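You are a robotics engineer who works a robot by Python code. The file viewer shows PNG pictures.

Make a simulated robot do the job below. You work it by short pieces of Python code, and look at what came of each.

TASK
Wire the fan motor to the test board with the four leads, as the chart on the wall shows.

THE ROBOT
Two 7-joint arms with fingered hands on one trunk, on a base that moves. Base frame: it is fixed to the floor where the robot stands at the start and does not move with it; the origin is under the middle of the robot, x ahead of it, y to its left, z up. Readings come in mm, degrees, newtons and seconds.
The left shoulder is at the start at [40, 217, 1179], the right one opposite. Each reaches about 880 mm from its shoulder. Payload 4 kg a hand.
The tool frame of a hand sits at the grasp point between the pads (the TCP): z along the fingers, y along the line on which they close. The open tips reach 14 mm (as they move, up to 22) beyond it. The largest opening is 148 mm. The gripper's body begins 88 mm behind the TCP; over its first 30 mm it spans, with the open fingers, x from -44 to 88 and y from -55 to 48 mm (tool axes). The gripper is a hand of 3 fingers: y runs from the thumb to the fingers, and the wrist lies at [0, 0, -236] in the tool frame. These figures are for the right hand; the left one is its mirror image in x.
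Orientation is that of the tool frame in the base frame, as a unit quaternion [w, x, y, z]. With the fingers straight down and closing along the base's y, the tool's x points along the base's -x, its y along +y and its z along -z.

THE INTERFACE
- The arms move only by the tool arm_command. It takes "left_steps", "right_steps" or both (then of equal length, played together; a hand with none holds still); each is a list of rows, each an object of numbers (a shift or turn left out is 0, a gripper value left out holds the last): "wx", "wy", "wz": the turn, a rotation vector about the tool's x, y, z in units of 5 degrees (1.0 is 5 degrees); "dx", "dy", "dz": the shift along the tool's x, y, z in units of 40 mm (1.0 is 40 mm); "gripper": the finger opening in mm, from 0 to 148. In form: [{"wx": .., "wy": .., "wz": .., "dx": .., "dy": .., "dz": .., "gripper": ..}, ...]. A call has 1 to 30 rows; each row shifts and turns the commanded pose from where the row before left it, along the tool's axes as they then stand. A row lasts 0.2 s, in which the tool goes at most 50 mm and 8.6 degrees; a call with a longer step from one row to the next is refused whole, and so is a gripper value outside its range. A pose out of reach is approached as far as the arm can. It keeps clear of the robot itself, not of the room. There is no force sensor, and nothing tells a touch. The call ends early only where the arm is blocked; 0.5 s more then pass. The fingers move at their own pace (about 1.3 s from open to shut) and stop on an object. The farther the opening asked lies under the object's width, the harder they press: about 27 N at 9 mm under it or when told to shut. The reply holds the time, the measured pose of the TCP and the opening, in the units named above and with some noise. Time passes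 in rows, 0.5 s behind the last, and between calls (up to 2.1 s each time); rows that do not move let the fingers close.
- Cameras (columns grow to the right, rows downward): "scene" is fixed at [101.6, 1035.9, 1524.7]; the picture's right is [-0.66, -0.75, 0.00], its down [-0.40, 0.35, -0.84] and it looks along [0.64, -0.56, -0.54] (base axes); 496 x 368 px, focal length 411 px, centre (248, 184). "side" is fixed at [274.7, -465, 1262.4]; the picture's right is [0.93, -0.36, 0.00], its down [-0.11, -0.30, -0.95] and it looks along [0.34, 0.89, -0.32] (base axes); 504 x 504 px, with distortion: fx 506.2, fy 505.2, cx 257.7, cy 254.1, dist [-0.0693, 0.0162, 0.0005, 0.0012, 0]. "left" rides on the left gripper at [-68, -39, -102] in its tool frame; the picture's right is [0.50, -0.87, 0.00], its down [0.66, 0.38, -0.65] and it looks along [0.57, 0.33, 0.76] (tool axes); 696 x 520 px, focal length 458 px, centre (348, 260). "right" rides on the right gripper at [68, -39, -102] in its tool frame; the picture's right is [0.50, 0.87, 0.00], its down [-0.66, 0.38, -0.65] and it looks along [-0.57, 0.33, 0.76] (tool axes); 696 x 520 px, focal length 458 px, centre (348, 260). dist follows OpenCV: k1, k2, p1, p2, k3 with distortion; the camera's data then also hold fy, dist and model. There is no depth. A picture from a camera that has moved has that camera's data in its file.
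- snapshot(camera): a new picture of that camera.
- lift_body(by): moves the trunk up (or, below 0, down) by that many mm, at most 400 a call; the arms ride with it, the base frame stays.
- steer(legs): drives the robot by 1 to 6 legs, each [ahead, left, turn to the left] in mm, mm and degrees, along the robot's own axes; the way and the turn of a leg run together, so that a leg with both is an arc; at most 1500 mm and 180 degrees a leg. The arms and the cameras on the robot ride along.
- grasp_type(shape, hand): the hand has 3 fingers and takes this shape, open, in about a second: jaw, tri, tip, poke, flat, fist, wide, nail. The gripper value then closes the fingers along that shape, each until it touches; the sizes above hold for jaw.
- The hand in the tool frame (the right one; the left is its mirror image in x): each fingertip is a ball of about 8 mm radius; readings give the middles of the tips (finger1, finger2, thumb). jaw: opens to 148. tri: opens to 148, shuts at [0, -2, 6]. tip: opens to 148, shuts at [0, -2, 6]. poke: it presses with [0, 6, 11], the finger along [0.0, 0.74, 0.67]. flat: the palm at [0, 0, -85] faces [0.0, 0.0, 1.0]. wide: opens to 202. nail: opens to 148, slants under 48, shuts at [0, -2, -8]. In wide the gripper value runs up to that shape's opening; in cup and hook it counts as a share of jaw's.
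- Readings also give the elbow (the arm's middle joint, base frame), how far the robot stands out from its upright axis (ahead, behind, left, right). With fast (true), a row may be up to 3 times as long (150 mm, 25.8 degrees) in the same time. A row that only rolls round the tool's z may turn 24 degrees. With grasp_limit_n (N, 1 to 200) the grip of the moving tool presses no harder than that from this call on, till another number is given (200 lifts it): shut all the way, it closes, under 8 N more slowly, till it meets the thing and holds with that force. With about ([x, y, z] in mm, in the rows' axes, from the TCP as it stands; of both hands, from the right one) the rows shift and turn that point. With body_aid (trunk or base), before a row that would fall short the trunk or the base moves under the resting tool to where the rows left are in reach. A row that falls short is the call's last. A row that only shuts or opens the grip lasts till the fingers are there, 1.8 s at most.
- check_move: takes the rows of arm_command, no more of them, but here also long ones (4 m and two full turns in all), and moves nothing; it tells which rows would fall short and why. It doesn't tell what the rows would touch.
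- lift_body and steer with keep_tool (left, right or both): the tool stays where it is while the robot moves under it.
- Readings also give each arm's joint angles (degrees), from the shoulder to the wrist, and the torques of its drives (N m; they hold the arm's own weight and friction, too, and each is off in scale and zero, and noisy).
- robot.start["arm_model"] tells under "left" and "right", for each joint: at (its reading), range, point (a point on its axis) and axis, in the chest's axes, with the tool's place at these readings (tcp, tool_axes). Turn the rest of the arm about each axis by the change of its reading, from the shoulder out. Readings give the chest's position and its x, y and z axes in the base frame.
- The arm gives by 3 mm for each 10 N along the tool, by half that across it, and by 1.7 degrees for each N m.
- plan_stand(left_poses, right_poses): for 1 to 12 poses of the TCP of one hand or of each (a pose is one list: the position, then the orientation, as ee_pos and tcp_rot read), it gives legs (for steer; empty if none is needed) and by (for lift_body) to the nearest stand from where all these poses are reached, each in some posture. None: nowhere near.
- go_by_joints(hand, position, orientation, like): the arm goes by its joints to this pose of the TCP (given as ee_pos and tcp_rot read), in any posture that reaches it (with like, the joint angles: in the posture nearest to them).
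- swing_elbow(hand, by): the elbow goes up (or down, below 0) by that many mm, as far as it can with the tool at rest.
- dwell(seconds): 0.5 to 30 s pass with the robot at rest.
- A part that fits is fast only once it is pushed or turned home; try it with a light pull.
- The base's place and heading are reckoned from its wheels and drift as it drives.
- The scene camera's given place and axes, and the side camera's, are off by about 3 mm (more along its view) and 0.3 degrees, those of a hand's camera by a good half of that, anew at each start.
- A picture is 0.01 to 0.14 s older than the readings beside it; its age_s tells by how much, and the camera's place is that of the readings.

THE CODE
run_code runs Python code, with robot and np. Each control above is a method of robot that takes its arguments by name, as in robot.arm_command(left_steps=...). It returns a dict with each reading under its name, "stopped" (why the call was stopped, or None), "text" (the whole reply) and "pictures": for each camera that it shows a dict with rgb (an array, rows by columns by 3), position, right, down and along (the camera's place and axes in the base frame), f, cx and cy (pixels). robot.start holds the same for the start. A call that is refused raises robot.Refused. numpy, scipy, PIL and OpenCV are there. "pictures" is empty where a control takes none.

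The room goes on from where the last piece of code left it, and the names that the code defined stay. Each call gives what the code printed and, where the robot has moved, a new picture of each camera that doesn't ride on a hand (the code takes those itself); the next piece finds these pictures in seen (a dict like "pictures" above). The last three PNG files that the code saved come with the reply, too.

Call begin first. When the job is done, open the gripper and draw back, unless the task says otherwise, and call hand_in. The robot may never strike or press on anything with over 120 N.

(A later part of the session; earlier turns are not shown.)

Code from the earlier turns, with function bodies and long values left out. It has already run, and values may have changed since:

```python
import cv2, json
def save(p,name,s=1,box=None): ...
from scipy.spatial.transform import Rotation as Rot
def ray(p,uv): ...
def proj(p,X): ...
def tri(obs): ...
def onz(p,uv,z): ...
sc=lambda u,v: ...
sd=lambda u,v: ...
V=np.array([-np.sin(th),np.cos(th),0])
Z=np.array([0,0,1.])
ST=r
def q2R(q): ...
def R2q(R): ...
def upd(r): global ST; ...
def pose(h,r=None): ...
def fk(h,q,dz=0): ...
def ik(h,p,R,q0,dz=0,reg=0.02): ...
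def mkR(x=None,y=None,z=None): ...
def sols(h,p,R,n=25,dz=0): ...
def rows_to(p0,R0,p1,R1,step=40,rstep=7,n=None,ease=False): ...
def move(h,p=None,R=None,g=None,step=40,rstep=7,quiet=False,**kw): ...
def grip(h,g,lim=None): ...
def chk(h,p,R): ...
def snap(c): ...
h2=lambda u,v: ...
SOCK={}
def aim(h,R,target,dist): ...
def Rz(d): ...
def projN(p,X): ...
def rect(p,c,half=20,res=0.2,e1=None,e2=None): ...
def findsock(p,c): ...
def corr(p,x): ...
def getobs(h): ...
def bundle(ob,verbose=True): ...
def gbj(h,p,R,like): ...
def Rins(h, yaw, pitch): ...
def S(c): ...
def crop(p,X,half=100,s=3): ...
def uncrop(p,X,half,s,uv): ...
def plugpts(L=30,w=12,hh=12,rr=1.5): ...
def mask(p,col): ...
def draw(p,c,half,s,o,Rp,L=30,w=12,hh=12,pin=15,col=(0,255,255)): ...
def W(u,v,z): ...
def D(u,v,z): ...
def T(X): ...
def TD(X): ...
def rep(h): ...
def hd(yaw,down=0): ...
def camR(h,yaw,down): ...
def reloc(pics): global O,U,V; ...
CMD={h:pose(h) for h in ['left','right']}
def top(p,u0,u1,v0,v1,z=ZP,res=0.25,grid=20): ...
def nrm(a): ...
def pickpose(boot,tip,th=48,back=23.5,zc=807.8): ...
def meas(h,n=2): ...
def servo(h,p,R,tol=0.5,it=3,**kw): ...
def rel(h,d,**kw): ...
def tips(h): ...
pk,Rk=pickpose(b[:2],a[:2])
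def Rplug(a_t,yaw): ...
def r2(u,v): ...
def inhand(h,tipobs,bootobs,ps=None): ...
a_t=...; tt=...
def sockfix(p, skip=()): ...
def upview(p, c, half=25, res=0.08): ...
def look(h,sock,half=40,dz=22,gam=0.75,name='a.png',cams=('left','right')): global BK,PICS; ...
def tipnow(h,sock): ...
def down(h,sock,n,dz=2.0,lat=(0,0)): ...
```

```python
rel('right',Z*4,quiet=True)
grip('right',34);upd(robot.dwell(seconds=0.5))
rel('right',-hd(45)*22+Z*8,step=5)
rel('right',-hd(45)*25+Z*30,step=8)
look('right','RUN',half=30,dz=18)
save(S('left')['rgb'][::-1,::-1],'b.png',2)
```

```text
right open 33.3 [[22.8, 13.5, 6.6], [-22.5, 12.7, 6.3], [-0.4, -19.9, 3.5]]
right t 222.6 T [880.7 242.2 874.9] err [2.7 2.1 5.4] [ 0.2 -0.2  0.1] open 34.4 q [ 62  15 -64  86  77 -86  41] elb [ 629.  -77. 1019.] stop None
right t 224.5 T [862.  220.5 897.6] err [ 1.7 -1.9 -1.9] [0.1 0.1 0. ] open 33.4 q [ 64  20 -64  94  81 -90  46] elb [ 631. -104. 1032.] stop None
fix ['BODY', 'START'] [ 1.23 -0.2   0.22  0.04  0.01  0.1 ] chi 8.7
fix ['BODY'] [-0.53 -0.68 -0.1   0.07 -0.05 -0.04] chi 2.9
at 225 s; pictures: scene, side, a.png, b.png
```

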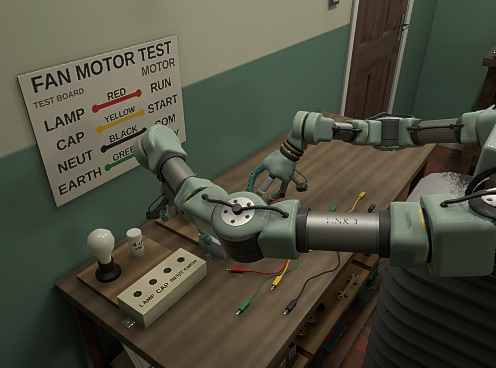

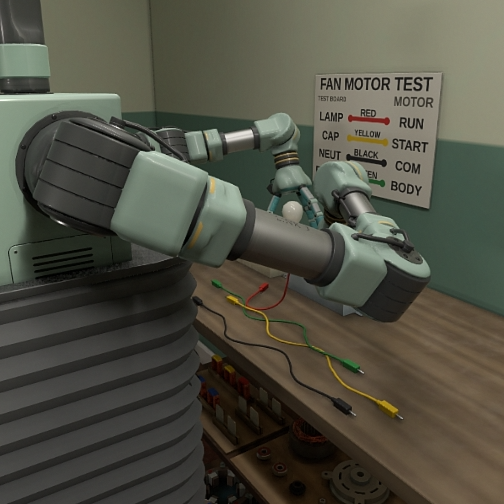

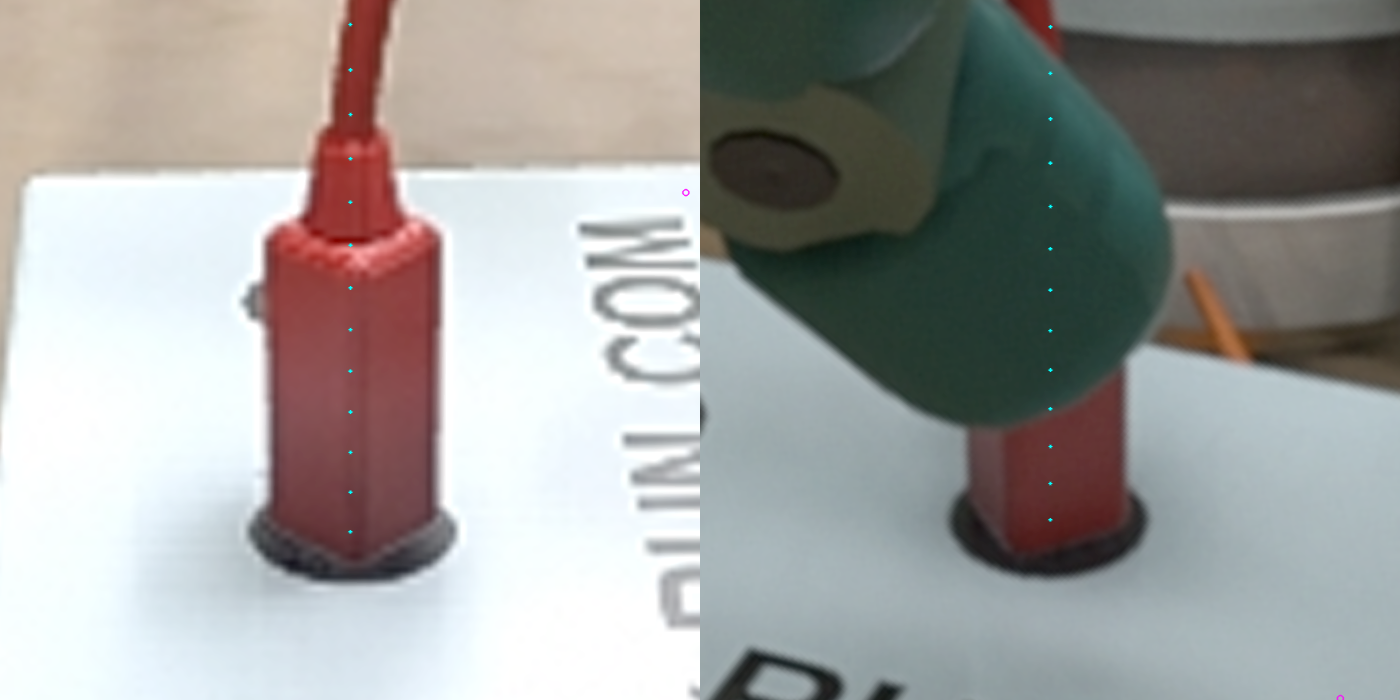

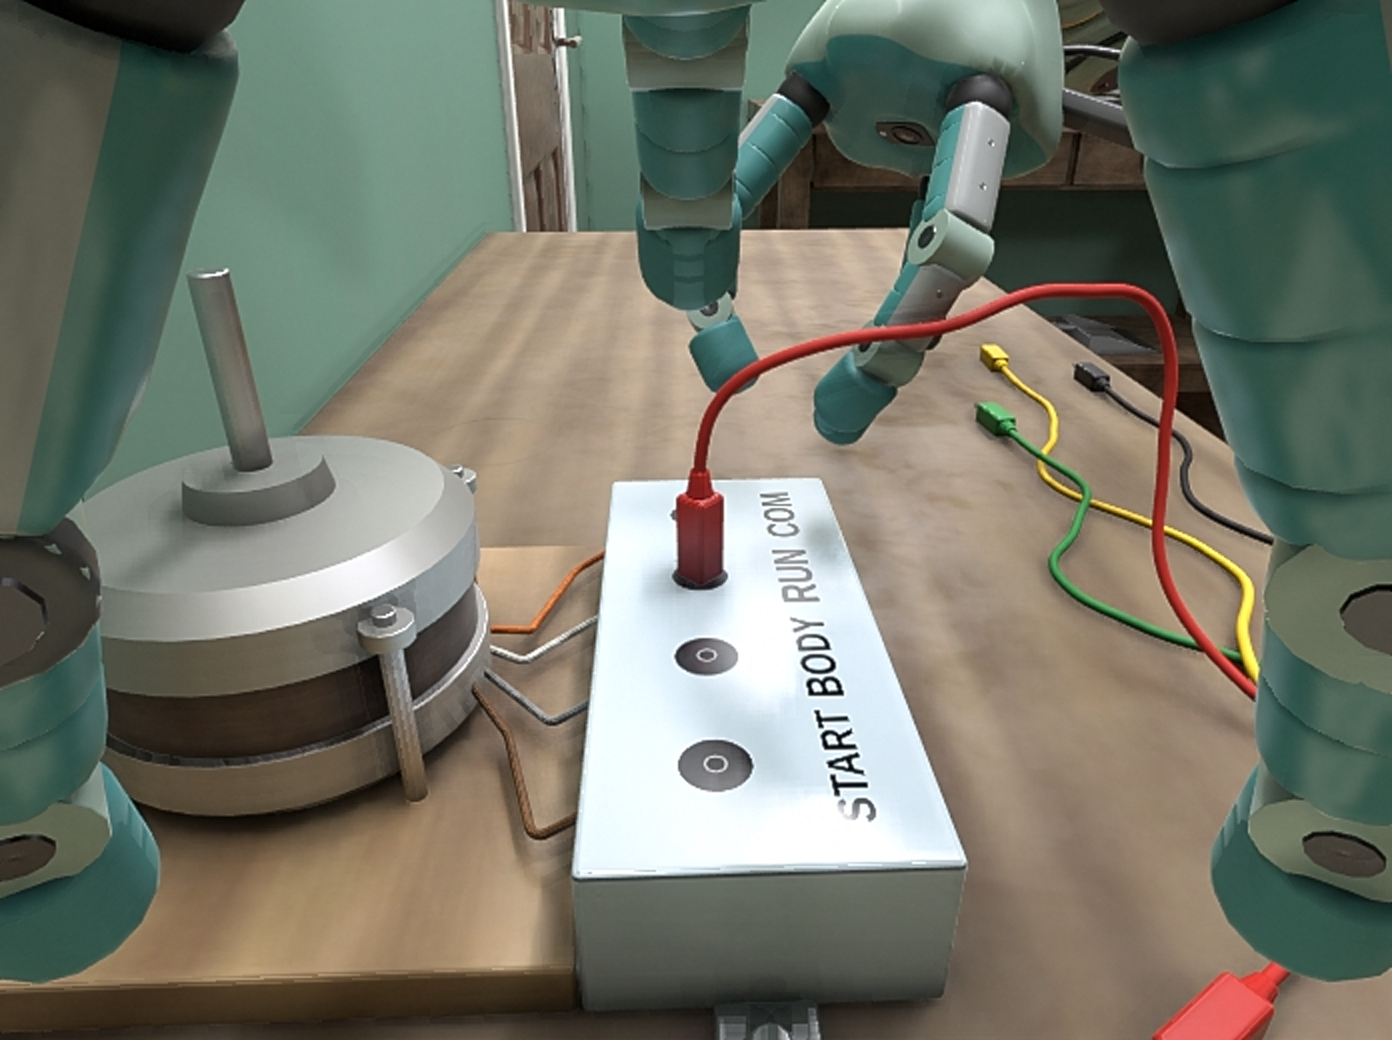

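```python
move('right',W(800,120,1000),step=20)
move('right',W(760,20,1020),Rplug(a_t,60),g=100)
rel('left',Z*80+V*40)
R=camR('left',-45,65);move('left',aim('left',R,W(740,400,805),380),R)
R=camR('left',0,68);move('left',aim('left',R,W(740,400,805),380),R);upd(robot.dwell(seconds=0.5));t2=S('left')
save(top(t2,590,950,200,660,res=0.35),'a.png')
```

```text
right t 226.8 T [801.7 119.6 999.2] err [ 1.7 -0.4 -0.8] [0.1 0.1 0. ] open 33.4 q [ 72  38 -61 116 100 -99  56] elb [ 601. -209. 1098.] stop None
right t 228.7 T [ 763.3   20.  1021. ] err [3.3 0.  1. ] [ 0.1  0.1 -0.2] open 98.1 q [ 69  54 -52 116 119 -98  27] elb [ 531. -288. 1108.] stop None
left t 230.7 T [ 907.1  447.9 1008.5] err [-1.1 -2.1 -2.7] [ 0.1 -0.1 -0.2] open 147.9 q [  86   30  -64   49  136 -123  -89] elb [ 639.  580. 1168.] stop None
left t 233.7 T [ 663.7  480.1 1028.2] err [ 3.3  0.2 -1.8] [-0.1 -0.2  0.1] open 147.9 q [ 112   47 -106  115  152 -123    3] elb [ 559.  672. 1276.] stop None
left t 235.7 T [ 640.3  399.  1036.6] err [ 1.1 -1.2  1. ] [ 0.1 -0.2  0.1] open 147.9 q [ 118   40 -113  113  157 -104   37] elb [ 574.  641. 1310.] stop None
at 236 s; pictures: scene, side, a.png
```

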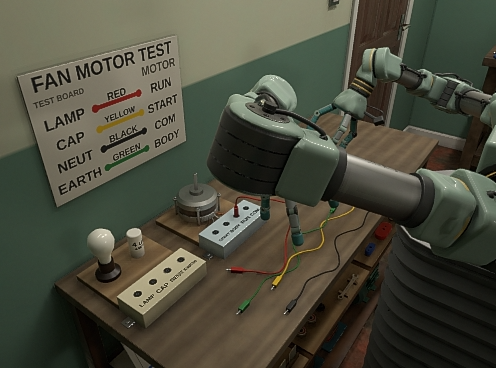

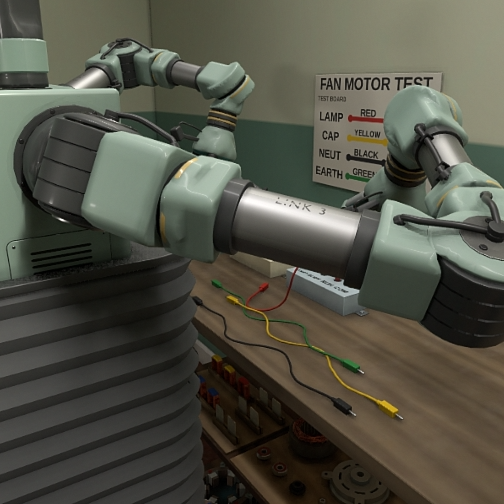

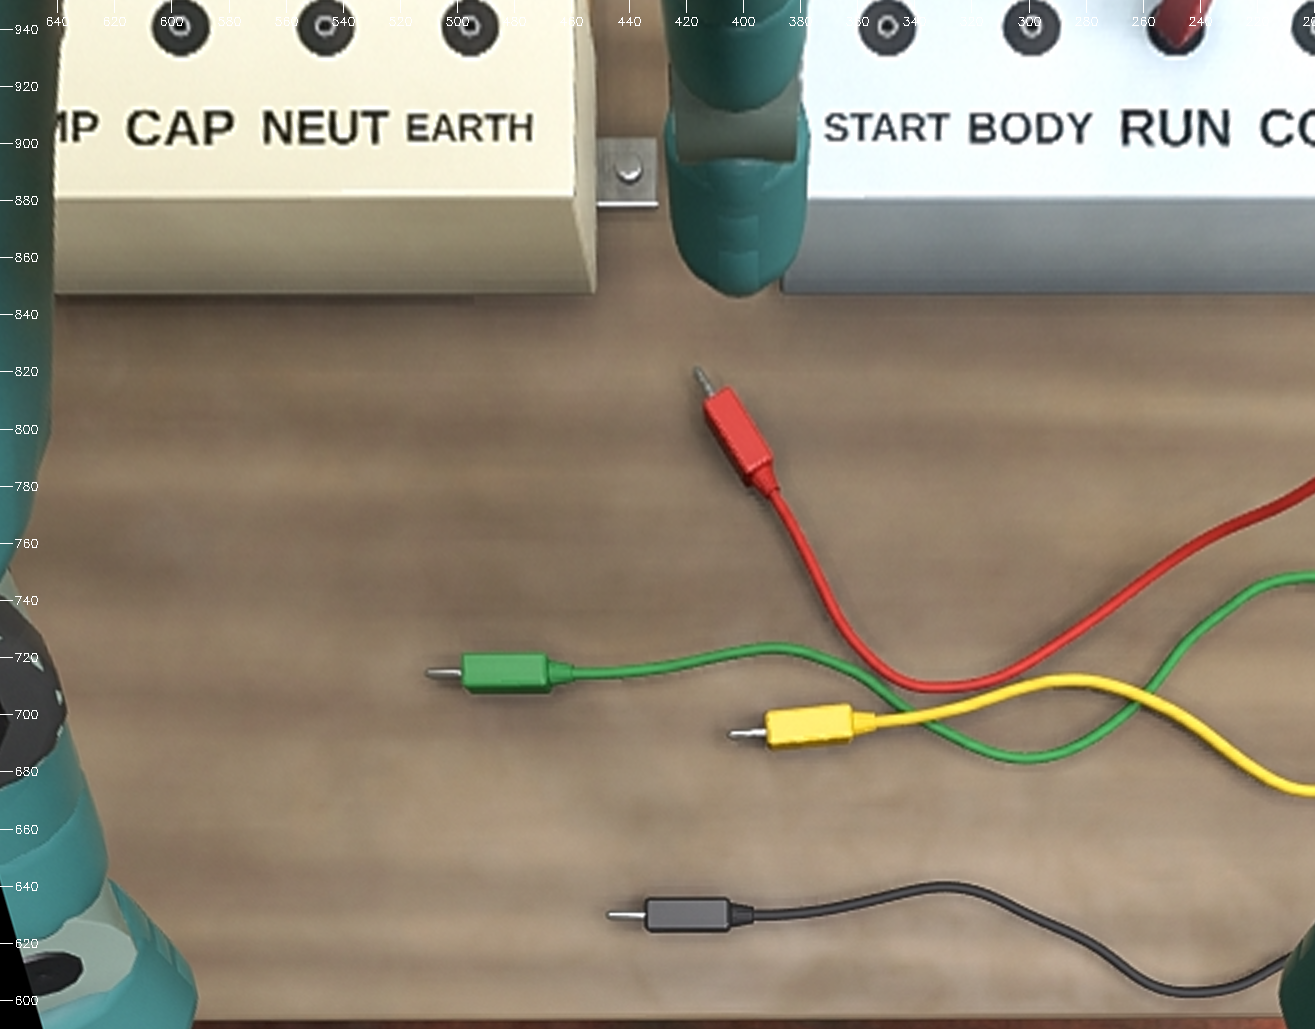

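```python
def prepick(h,boot,tip,th=48,hi=100,**kw):
    global pk,Rk,PT,CEN
    pk,Rk=pickpose(boot,tip,th,**kw)
    move(h,pk+Z*hi,Rk,g=36)
    move(h,pk+Z*24,Rk,step=20);upd(robot.dwell(seconds=0.5))
    return closeview(h,boot,tip)
def closeview(h,boot,tip):
    global CV
    q=S(h);c=(np.array(boot)+np.array(tip))/2;c=c.round()
    im=top(q,c[0]-40,c[0]+40,c[1]-40,c[1]+40,z=805.0,res=0.1,grid=10);im=(255*(im/255.)**.8).astype(np.uint8)
    for x in (boot,tip): cv2.circle(im,(int((c[1]+40-x[1])*10),int((c[0]+40-x[0])*10)),4,(0,255,255),1)
    save(im,'a.png');CV=c;return q
cv=lambda x,y:(CV[0]+40-y/10,CV[1]+40-x/10)
pk,Rk=pickpose((778.5,388.7),(821.2,416))
chk('left',pk+Z*100,Rk)
q,e=ik('left',pk,Rk,ST['left_joint angles']);print(q.round(),e,T(fk('left',q)[2][3]))
for yaw in [-90,-45]:
    R=Rplug(a_t,yaw);q,e=ik('left',SOCK['LAMP']-R@tt,R,q);print(q.round(),e,T(fk('left',q)[2][3]))
```

```text
every row is in reach
left fingertips at the last pose, as now bent (base frame): [[617.0, 594.0, 883.0], [718.0, 494.0, 883.0], [725.0, 603.0, 975.0]]
[  90.   17. -134.  113.   73. -108.    2.] 0.01271228920398828 [ 663.64  509.84 1161.42]
[  78.   33.  -70.   11.  142. -113.  -76.] 34.22862881899216 [ 623.68  601.9  1127.73]
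[ 78.  32. -73.   5. 140. -94. -52.] 47.85233548274574 [ 626.44  595.39 1123.  ]
at 236 s; pictures: scene, side
```

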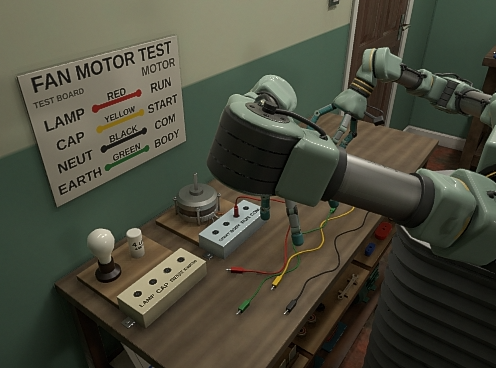

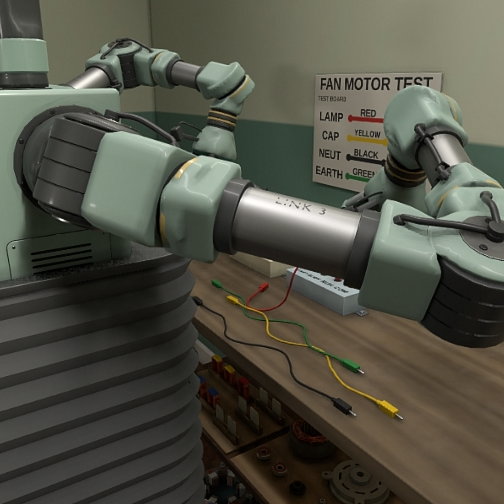

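```python
print(T(ST['chest position']),a_t,tt)
for yaw in [-90,-45,-20,0]:
    R=Rplug(a_t,yaw);p=SOCK['LAMP']-R@tt
    print(yaw,T(p-R[:,2]*236),T(fk('left',ST['left_joint angles'])[2][1]))
    q,e=ik('left',p,R,[70,40,-70,70,100,-90,-20]);print(q.round(),e,T(fk('left',q)[2][3]))
```

```text
[ 272.44  209.73 1180.1 ] [ 0.   -0.54  0.84] [  0.69 -10.64  37.14]
-90 [ 902.11  758.11 1079.14] [ 308.01  423.67 1181.51]
[  76.   32.  -44.   11.  119. -117.  -74.] 34.227927551370165 [ 623.71  601.85 1127.71]
-45 [ 803.54  716.79 1079.14] [ 308.01  423.67 1181.51]
[ 62.  54. -57.  62. 117. -79. -24.] 0.0033962357330565075 [ 524.63  703.43 1086.01]
-20 [ 771.27  665.68 1079.14] [ 308.01  423.67 1181.51]
[ 61.  59. -63.  80.  95. -66.  16.] 0.010056553635595432 [ 498.32  723.45 1090.82]
0 [ 763.05  617.88 1079.14] [ 308.01  423.67 1181.51]
[ 58.  57. -59.  89.  78. -74.  51.] 0.016133389064668772 [ 501.84  716.64 1077.06]
at 236 s; pictures: none, as the robot has not moved
```

```python
q=prepick('left',(778.5,388.7),(821.2,416));save(q,'b.png',1.5)
```

```text
left t 239.7 T [792.3 396.5 917.7] err [ 1.4 -0.2 -0.1] [ 0.1 -0.1  0.3] open 35.6 q [  92   26 -115  122   89 -129    0] elb [ 650.  563. 1183.] stop None
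left t 241.0 T [792.5 394.  845. ] err [ 1.6 -2.7  3.2] [ 0.1 -0.1  0.2] open 35.6 q [  82   24 -116  116   78 -126   -2] elb [ 644.  555. 1121.] stop None
at 242 s; pictures: scene, side, a.png, b.png
```

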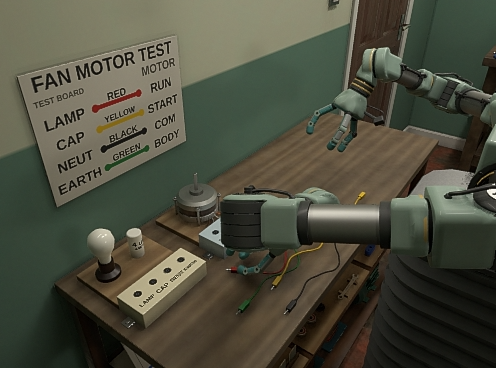

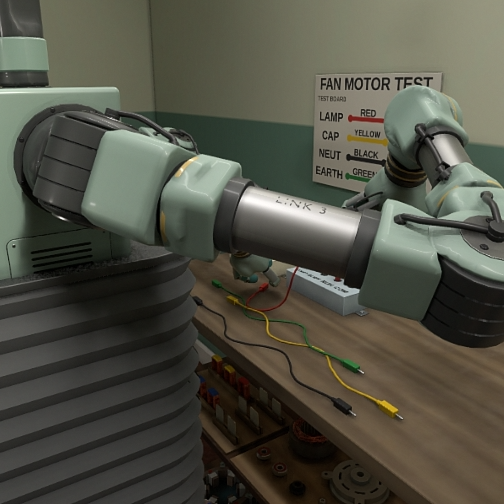

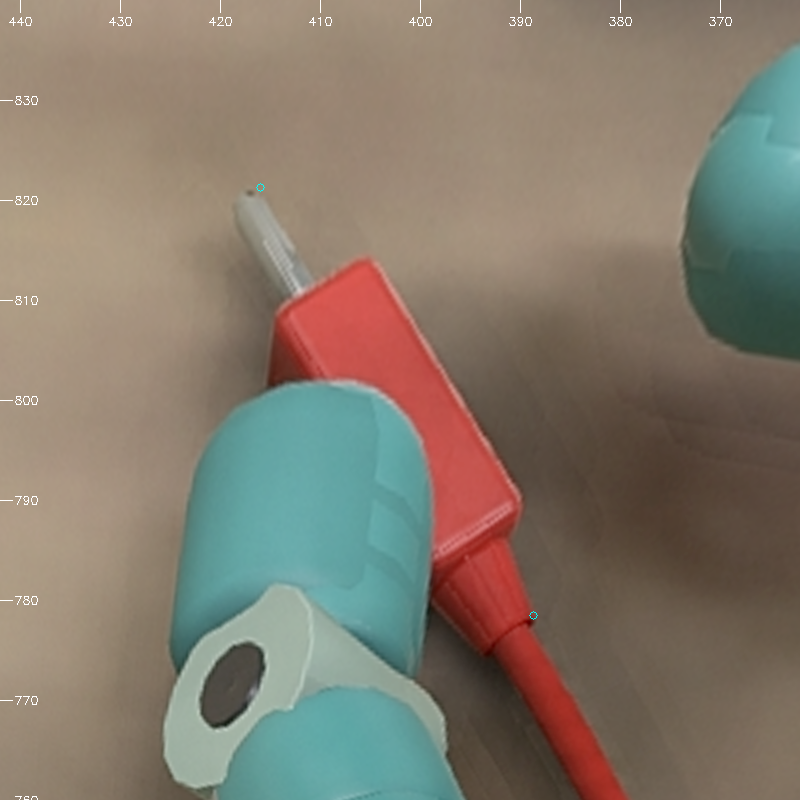

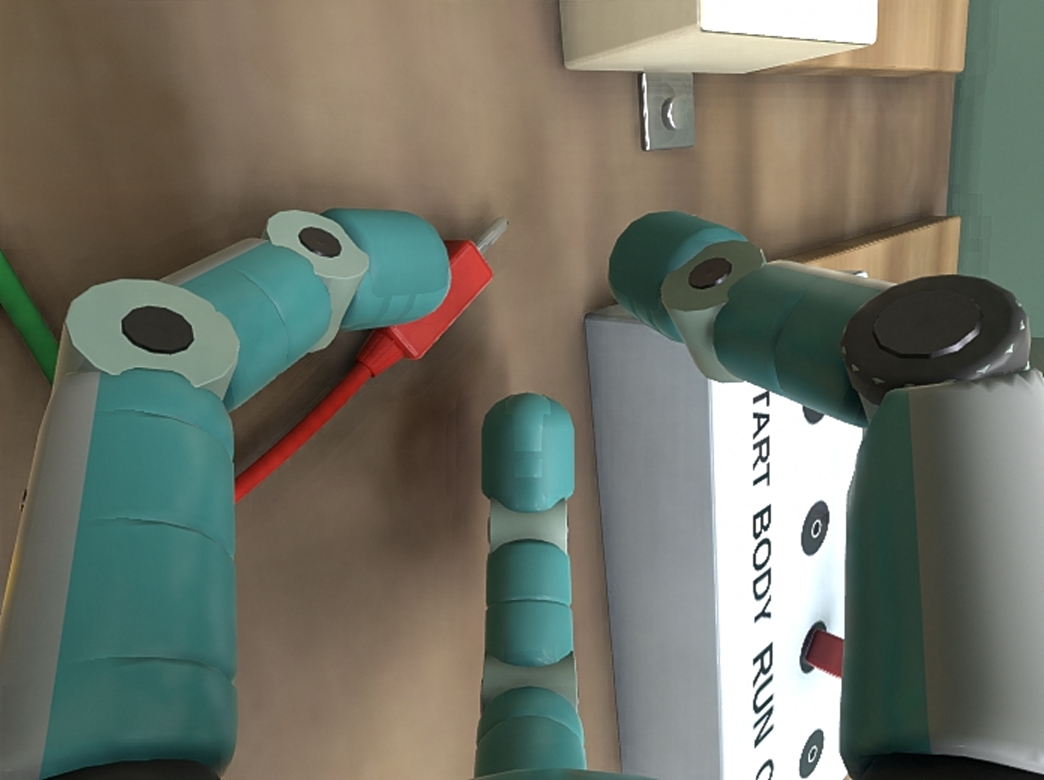

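```python
def dopick(h,boot,tip,th=48,g=25,**kw):
    global pk,Rk
    pk,Rk=pickpose(boot,tip,th,**kw)
    grip(h,g,200);upd(robot.dwell(seconds=0.5))
    pm,Rm=meas(h,1);move(h,CMD[h][0]+(pk+Z*10-pm),Rk@Rm.T@CMD[h][1],step=6,quiet=True)
    servo(h,pk+Z*7,Rk,tol=0.8,it=2)
    for i in range(6):
        pm=pose(h)[0];e=pk-pm;e[2]=0
        if pm[2]<pk[2]+0.6 and i>0: break
        rel(h,-Z*min(2.5,max(1.2,pm[2]-pk[2]))+0.5*e,quiet=True);print(TD(pose(h)[0]-pk),tips(h)[:2,2],ST[h+'_joint torques'])
    q0=S(h)
    grip(h,0,4);upd(robot.dwell(seconds=0.5));print(TD(pose(h)[0]-pk),tips(h)[:,2],ST[h+'_joint torques'])
    return q0
def viewhand(h,*qs):
    pp,RR=pose(h);save(np.hstack([(255*(crop(x,pp+RR@[0,0,10],115,3)/255.)**.8).astype(np.uint8) for x in qs]),'a.png')
q0=dopick('left',(776.6,390.7),(820.6,417.3))
for i in range(2):
    rel('left',-Z*1.5,quiet=True);print(TD(pose('left')[0]-pk),tips('left')[:,2],ST['left_fingertips'],ST['left_joint torques'])
viewhand('left',q0,S('left'))
```

```text
left open 25.7 [[-17.1, 9.7, 4.4], [16.9, 10.5, 5.2], [-0.7, -20.2, 6.4]]
servo left 1 res [ 1.65 -2.16 -0.61] [0.02 0.18 0.28] q [  79   25 -117  115   73 -123   -4] elb [ 639.  559. 1105.]
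[0.36 0.75 3.54] [810.44 810.35] [15.27, 0.34, 5.3, 1.01, -0.48, -0.65, -0.12]
[1.51 0.39 2.04] [808.93 808.86] [14.96, 0.21, 5.43, 0.28, -0.36, -0.48, -0.15]
[-0.09  0.13  1.54] [809.29 808.37] [14.22, -0.26, 4.97, 0.42, 0.07, -0.18, -0.15]
[ 0.09 -0.01  1.44] [809.24 808.5 ] [12.63, -0.98, 4.67, 0.76, 0.31, 0.51, -0.09]
[-0.01  0.01  1.24] [808.93 808.37] [9.92, -1.54, 3.16, 1.85, 0.88, 1.2, -0.1]
[ 0.04 -0.2   1.34] [809.68 808.46] [9.18, -1.27, 3.25, 1.04, 1.06, 1.55, -0.12]
left open 8.1 [[-11.6, 2.4, 5.3], [11.7, 2.8, 5.1], [0.3, -9.4, 5.2]]
[-1.06 -0.98 -1.76] [810.71 810.5  819.58] [13.78, 0.95, 4.61, 0.58, 0.12, -0.06, -0.12]
[-1.06 -0.98 -1.96] [810.5  810.32 819.92] [[-11.6, 2.4, 5.3], [11.7, 2.8, 5.1], [0.8, -10.1, 5.2]] [12.42, 1.49, 3.75, 0.15, 0.34, 0.18, -0.14]
[-1.33 -0.82 -3.36] [809.1  808.92 818.52] [[-11.6, 2.4, 5.3], [11.7, 2.8, 5.1], [0.8, -10.1, 5.2]] [11.52, 0.97, 3.23, -0.26, 0.56, 0.34, -0.08]
at 256 s; pictures: scene, side, a.png
```

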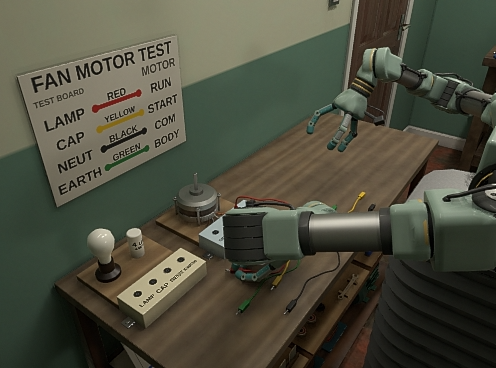

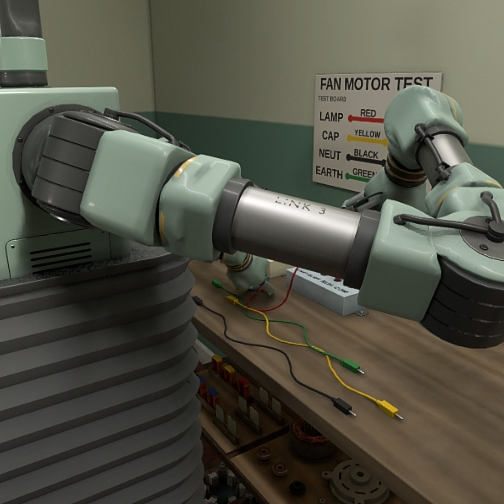

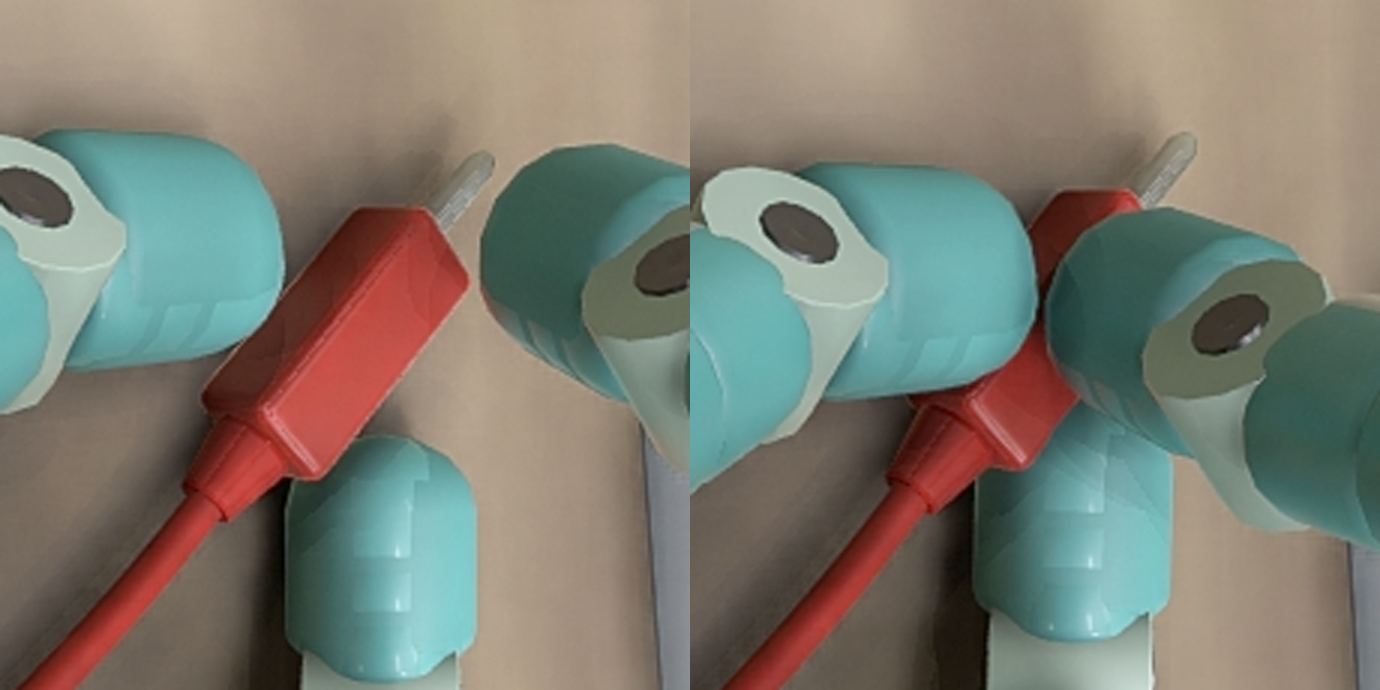

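```python
grip('left',0,200);print(TD(pose('left')[0]-pk),tips('left')[:,2],ST['left_joint torques'])
q1=S('left')
rel('left',Z*16,step=4);print(ST['left_fingertips'])
rel('left',Z*30+D(-5,15,0),step=10);print(ST['left_fingertips'])
viewhand('left',S('left'),S('left'))
```

```text
left open 8.5 [[-11.7, 2.4, 4.5], [10.7, 2.3, 4.4], [-0.1, -8.3, 4.3]]
[ 0.62 -0.85 -3.96] [809.   809.2  817.21] [10.48, -0.15, 3.54, 0.78, 1.09, 0.93, -0.1]
left t 258.3 T [789.3 399.6 826.1] err [ 1.1  0.  -0. ] [ 0.2 -0.   0.1] open 7.3 q [  79   26 -117  115   73 -124   -4] elb [ 639.  559. 1105.] stop None
[[-10.2, 3.1, 3.7], [11.4, 2.9, 5.0], [-0.1, -4.3, 3.8]]
left t 259.5 T [783.2 415.  857.4] err [-0.   0.5  1.3] [ 0.2 -0.1  0.1] open 7.3 q [  83   29 -116  121   77 -126   -3] elb [ 637.  579. 1128.] stop None
[[-10.2, 3.1, 3.7], [11.4, 2.9, 5.0], [-0.1, -4.3, 3.8]]
at 260 s; pictures: scene, side, a.png
```

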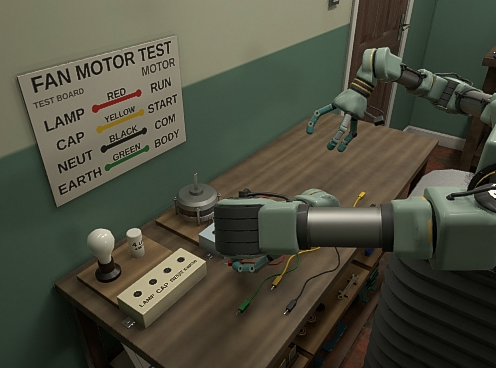

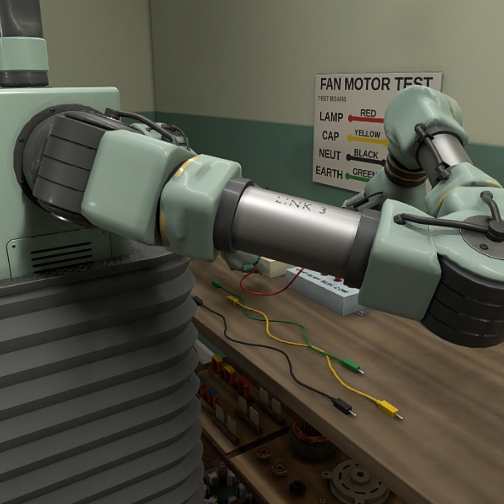

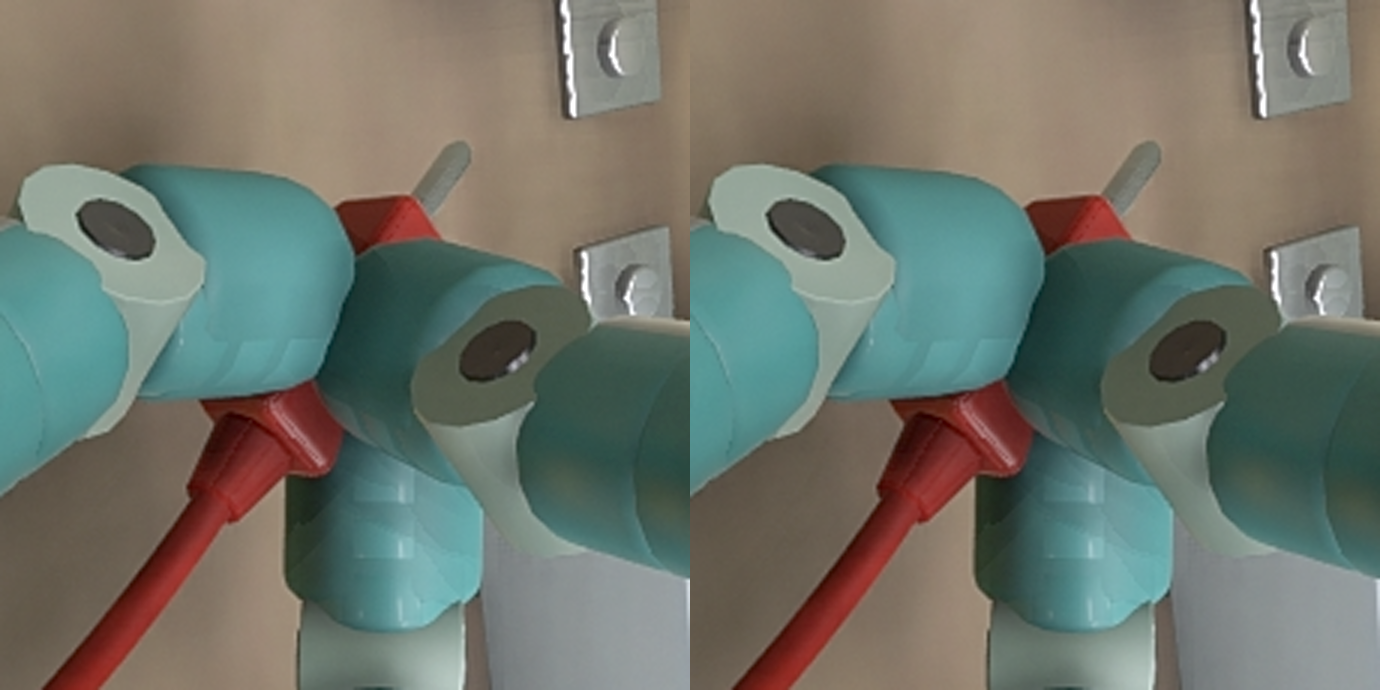

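```python
tt=np.array([0,-11,37.]);a_t=np.array([0,-.56,.83])
Ri=Rplug(a_t,-45)
chk('left',W(830,570,930),Ri)
Rm=Rk@Rot.from_rotvec(Rot.from_matrix(Rk.T@Ri).as_rotvec()*0.5).as_matrix()
move('left',W(790,490,910),Rm,step=20,rstep=6)
move('left',W(850,590,925),Ri,step=20,rstep=6)
move('left',SOCK['LAMP']+Z*30-Ri@tt,Ri,step=15)
print(ST['left_fingertips'])
R=camR('right',75,25);p=aim('right',R,SOCK['LAMP']+Z*35,420);print(T(p));chk('right',p,R)
save(S('left'),'a.png',1.5)
```

```text
every row is in reach
left fingertips at the last pose, as now bent (base frame): [[681.0, 726.0, 929.0], [693.0, 744.0, 928.0], [682.0, 739.0, 926.0]]
left t 262.5 T [788.7 491.4 911.6] err [-1.3  1.4  1.6] [ 0.   0.1 -0. ] open 6.1 q [ 87  54 -95 116  91 -94  -1] elb [ 546.  705. 1165.] stop None
left t 266.2 T [849.2 591.1 923.1] err [-0.8  1.1 -1.9] [-0.3 -0.4  0.1] open 6.4 q [ 76  66 -81  85 119 -65 -14] elb [ 480.  750. 1146.] stop None
left t 267.7 T [893.1 625.9 908.4] err [-1.4 -0.8 -2.6] [-0.2 -0.2  0. ] open 6.4 q [ 75  58 -78  66 126 -70 -26] elb [ 516.  722. 1131.] stop None
[[-10.1, 3.3, 4.4], [10.2, 2.6, 5.6], [0.0, -5.4, 3.9]]
[833.73 360.28 995.98]
every row is in reach
right fingertips at the last pose, as now bent (base frame): [[684.0, 512.0, 978.0], [737.0, 589.0, 1014.0], [784.0, 508.0, 978.0]]
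at 268 s; pictures: scene, side, a.png
```

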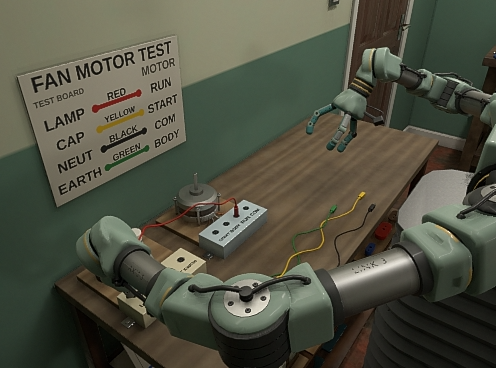

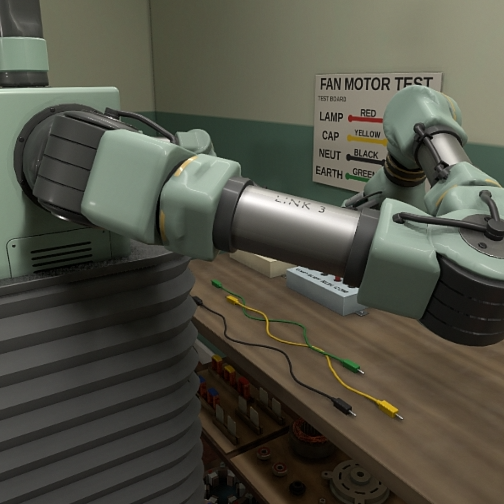

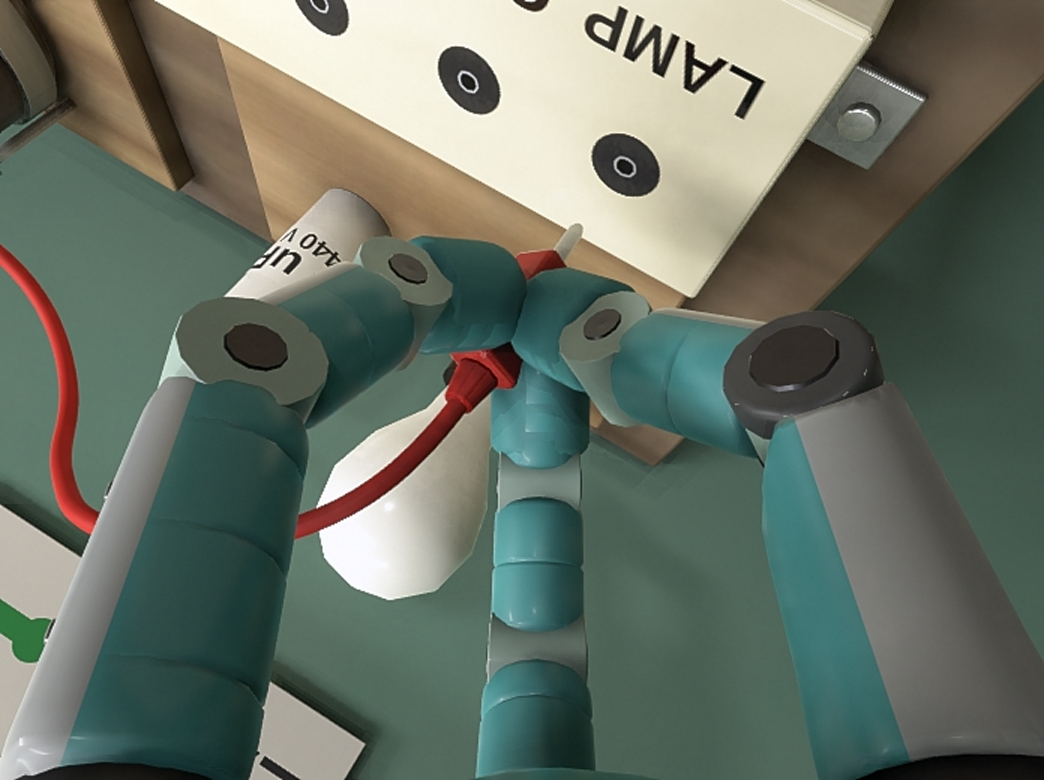

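```python
p=aim('right',R,SOCK['LAMP']+Z*35,380)+D(-15,0,10)
move('right',W(760,200,1050),camR('right',60,40),g=148)
move('right',p,R);upd(robot.dwell(seconds=0.5))
r1=S('right');save(r1['rgb'][::-1,::-1],'b.png',2)
look('left','LAMP',half=40,dz=55)
```

```text
right t 270.7 T [ 761.6  200.8 1050.1] err [1.6 0.8 0.1] [ 0.1  0.1 -0.1] open 147.4 q [  90   17  -70   97  133 -125    4] elb [ 663.  -89. 1194.] stop None
right t 272.7 T [830.1 397.1 989.4] err [2.  1.8 0.3] [ 0.2 -0.  -0.3] open 147.4 q [  74  -11  -54   64   97 -111  -36] elb [ 649.   83. 1102.] stop None
fix ['CAP'] [ 0.76 -1.17 -0.47  0.12  0.06  0.04] chi 7.9
fix ['EARTH', 'NEUT', 'CAP'] [ 0.33 -0.57 -0.73  0.04  0.1   0.02] chi 4.9
at 273 s; pictures: scene, side, b.png, a.png
```

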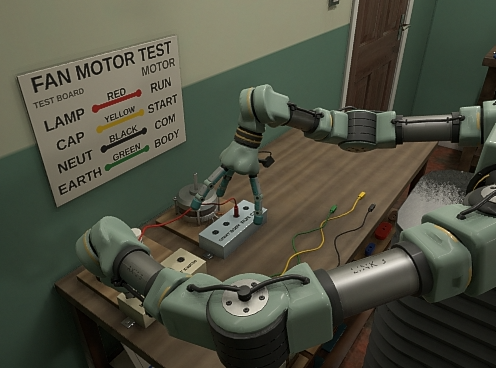

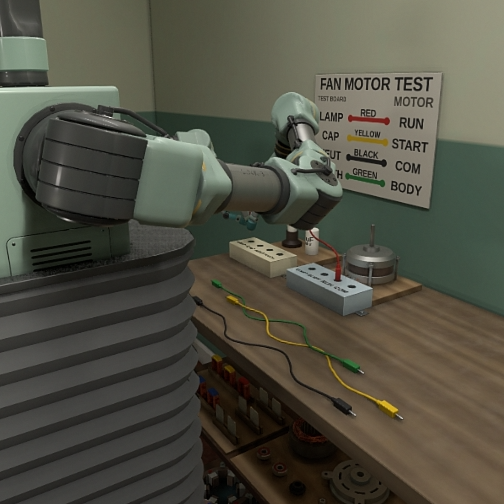

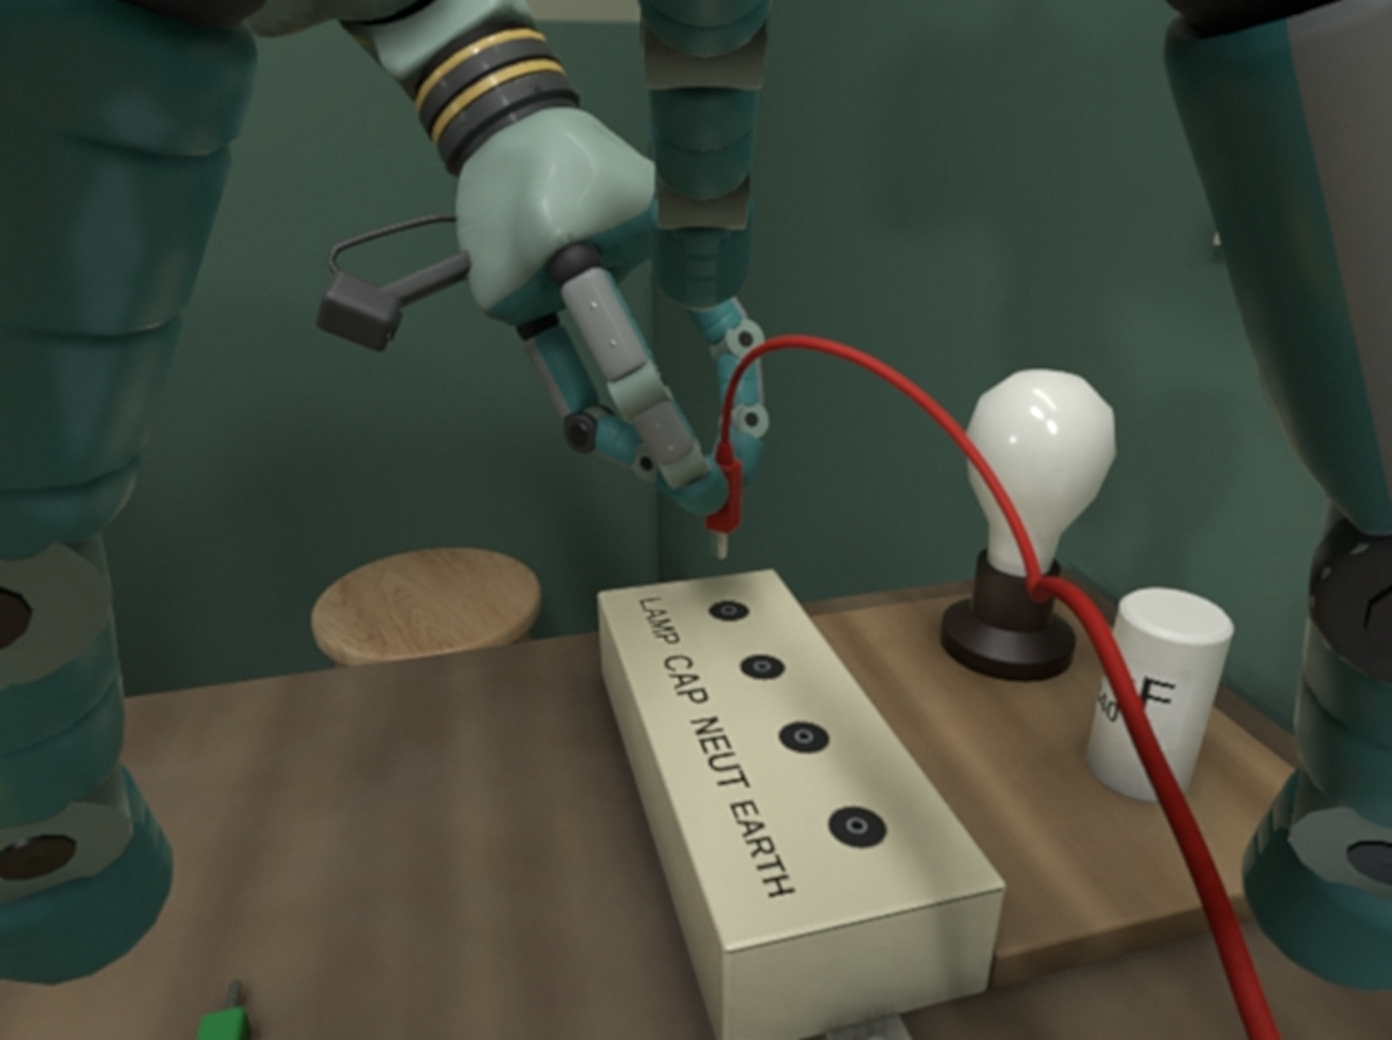

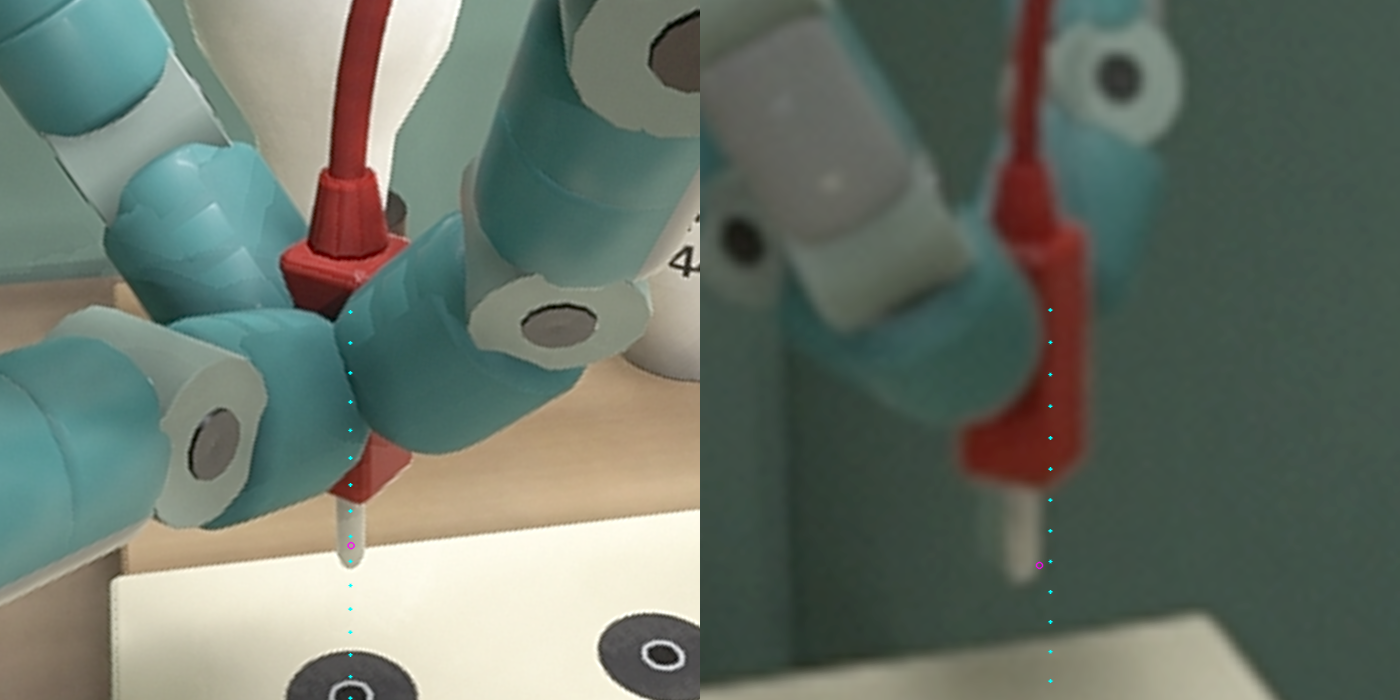

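```python
def measure(h,tipL,tipR,bootL=None,bootR=None):
    global tt,a_t
    ps=meas(h,2)
    if bootL is None:
        t,e=tri([BK[0](*tipL),BK[1](tipR[0]-700,tipR[1])]);tt=ps[1].T@(t-ps[0]);print('tip',T(t),e,tt)
    else: tt,a_t=inhand(h,[BK[0](*tipL),BK[1](tipR[0]-700,tipR[1])],[BK[0](*bootL),BK[1](bootR[0]-700,bootR[1])],ps)
def above(h,sock,yaw,hh=6,tol=0.7):
    global Ri
    Ri=Rplug(a_t,yaw)
    pm,Rm=meas(h,1);move(h,CMD[h][0]+(SOCK[sock]+Z*(hh+5)-Ri@tt-pm),Ri@Rm.T@CMD[h][1],step=6,rstep=2,quiet=True)
    servo(h,SOCK[sock]+Z*hh-Ri@tt,Ri,tol=tol,step=3)
measure('left',(350,566),(1020,582),(346,178),(1025,166))
above('left','LAMP',-45)
look('left','LAMP',half=30,dz=20)
```

```text
tip [899.31 619.   869.89] [0.25 0.25] boot [900.04 619.37 921.45] [0.04 0.04] len 51.6 tool tip [ -1.2  -13.49  37.56] axis [ -1.5  -56.92  82.21] tilt [ -0.81  -0.42 -57.29]
servo left 2 res [-0.35 -0.72 -0.53] [0.09 0.23 0.04] q [ 73  58 -79  65 126 -67 -30] elb [ 518.  719. 1124.]
fix ['NEUT', 'CAP'] [-0.46 -0.87 -1.13  0.11 -0.08 -0.05] chi 8.7
fix ['EARTH', 'NEUT', 'CAP'] [ 0.32 -0.62 -0.79  0.04  0.09  0.03] chi 5.3
at 283 s; pictures: scene, side, a.png
```

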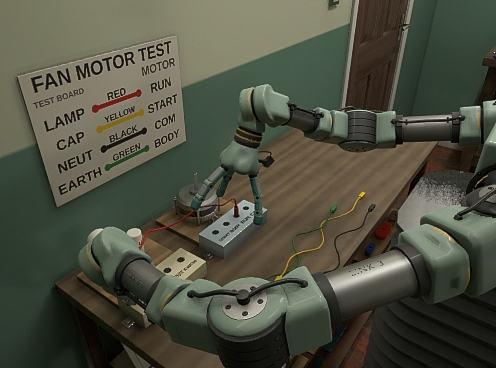

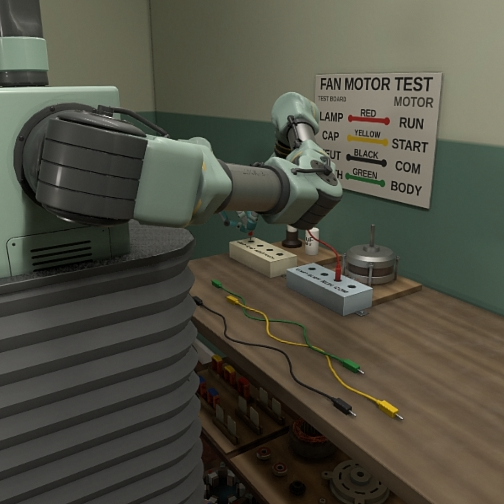

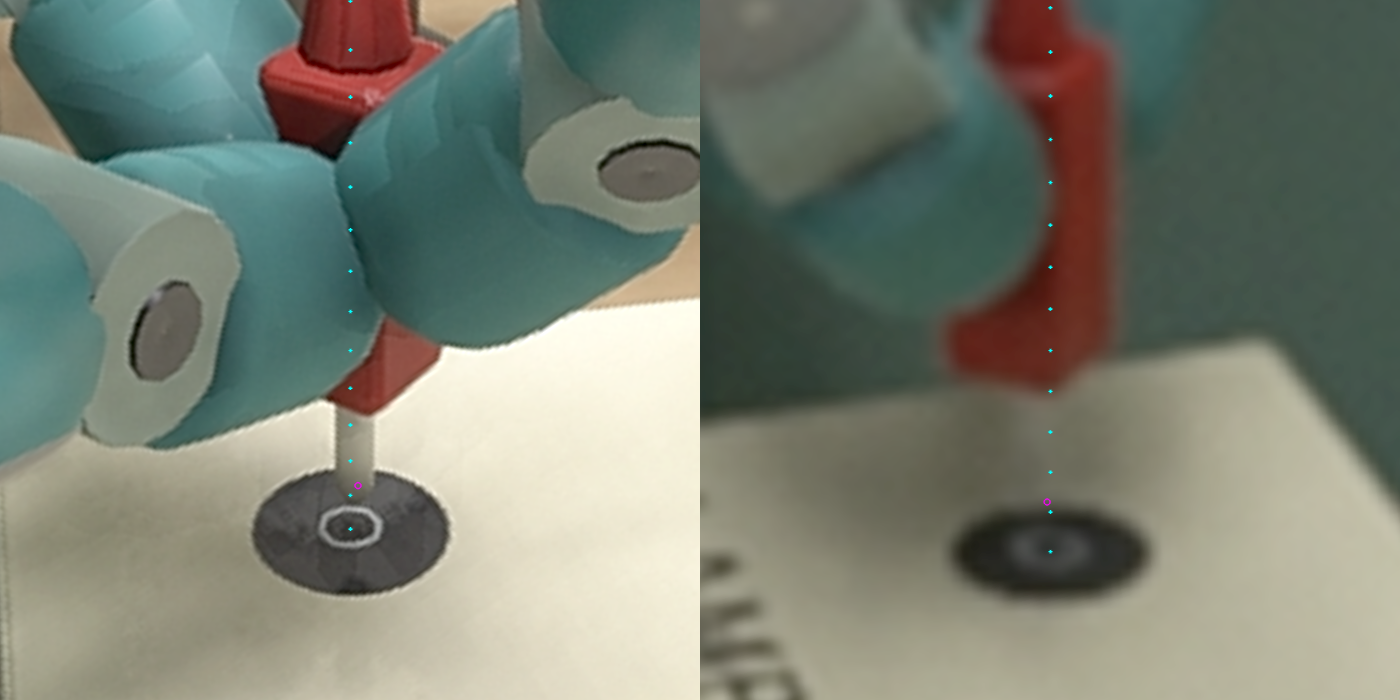

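```python
rel('left',D(1.6,0.2,-0.7));upd(robot.dwell(seconds=0.5));print(tipnow('left','LAMP'))
look('left','LAMP',half=25,dz=12)
```

```text
left t 283.6 T [896.8 625.2 888.4] err [-0.  -1.   2.3] [-0.1 -0.   0. ] open 6.4 q [ 73  57 -79  64 126 -67 -30] elb [ 520.  715. 1121.] stop None
[ 0.66 -0.97  5.83]
fix ['CAP'] [ 0.67 -1.28 -0.41  0.11  0.05  0.03] chi 7.9
fix ['EARTH', 'NEUT', 'CAP'] [ 0.35 -0.62 -0.76  0.04  0.09  0.03] chi 5.2
at 284 s; pictures: scene, side, a.png
```

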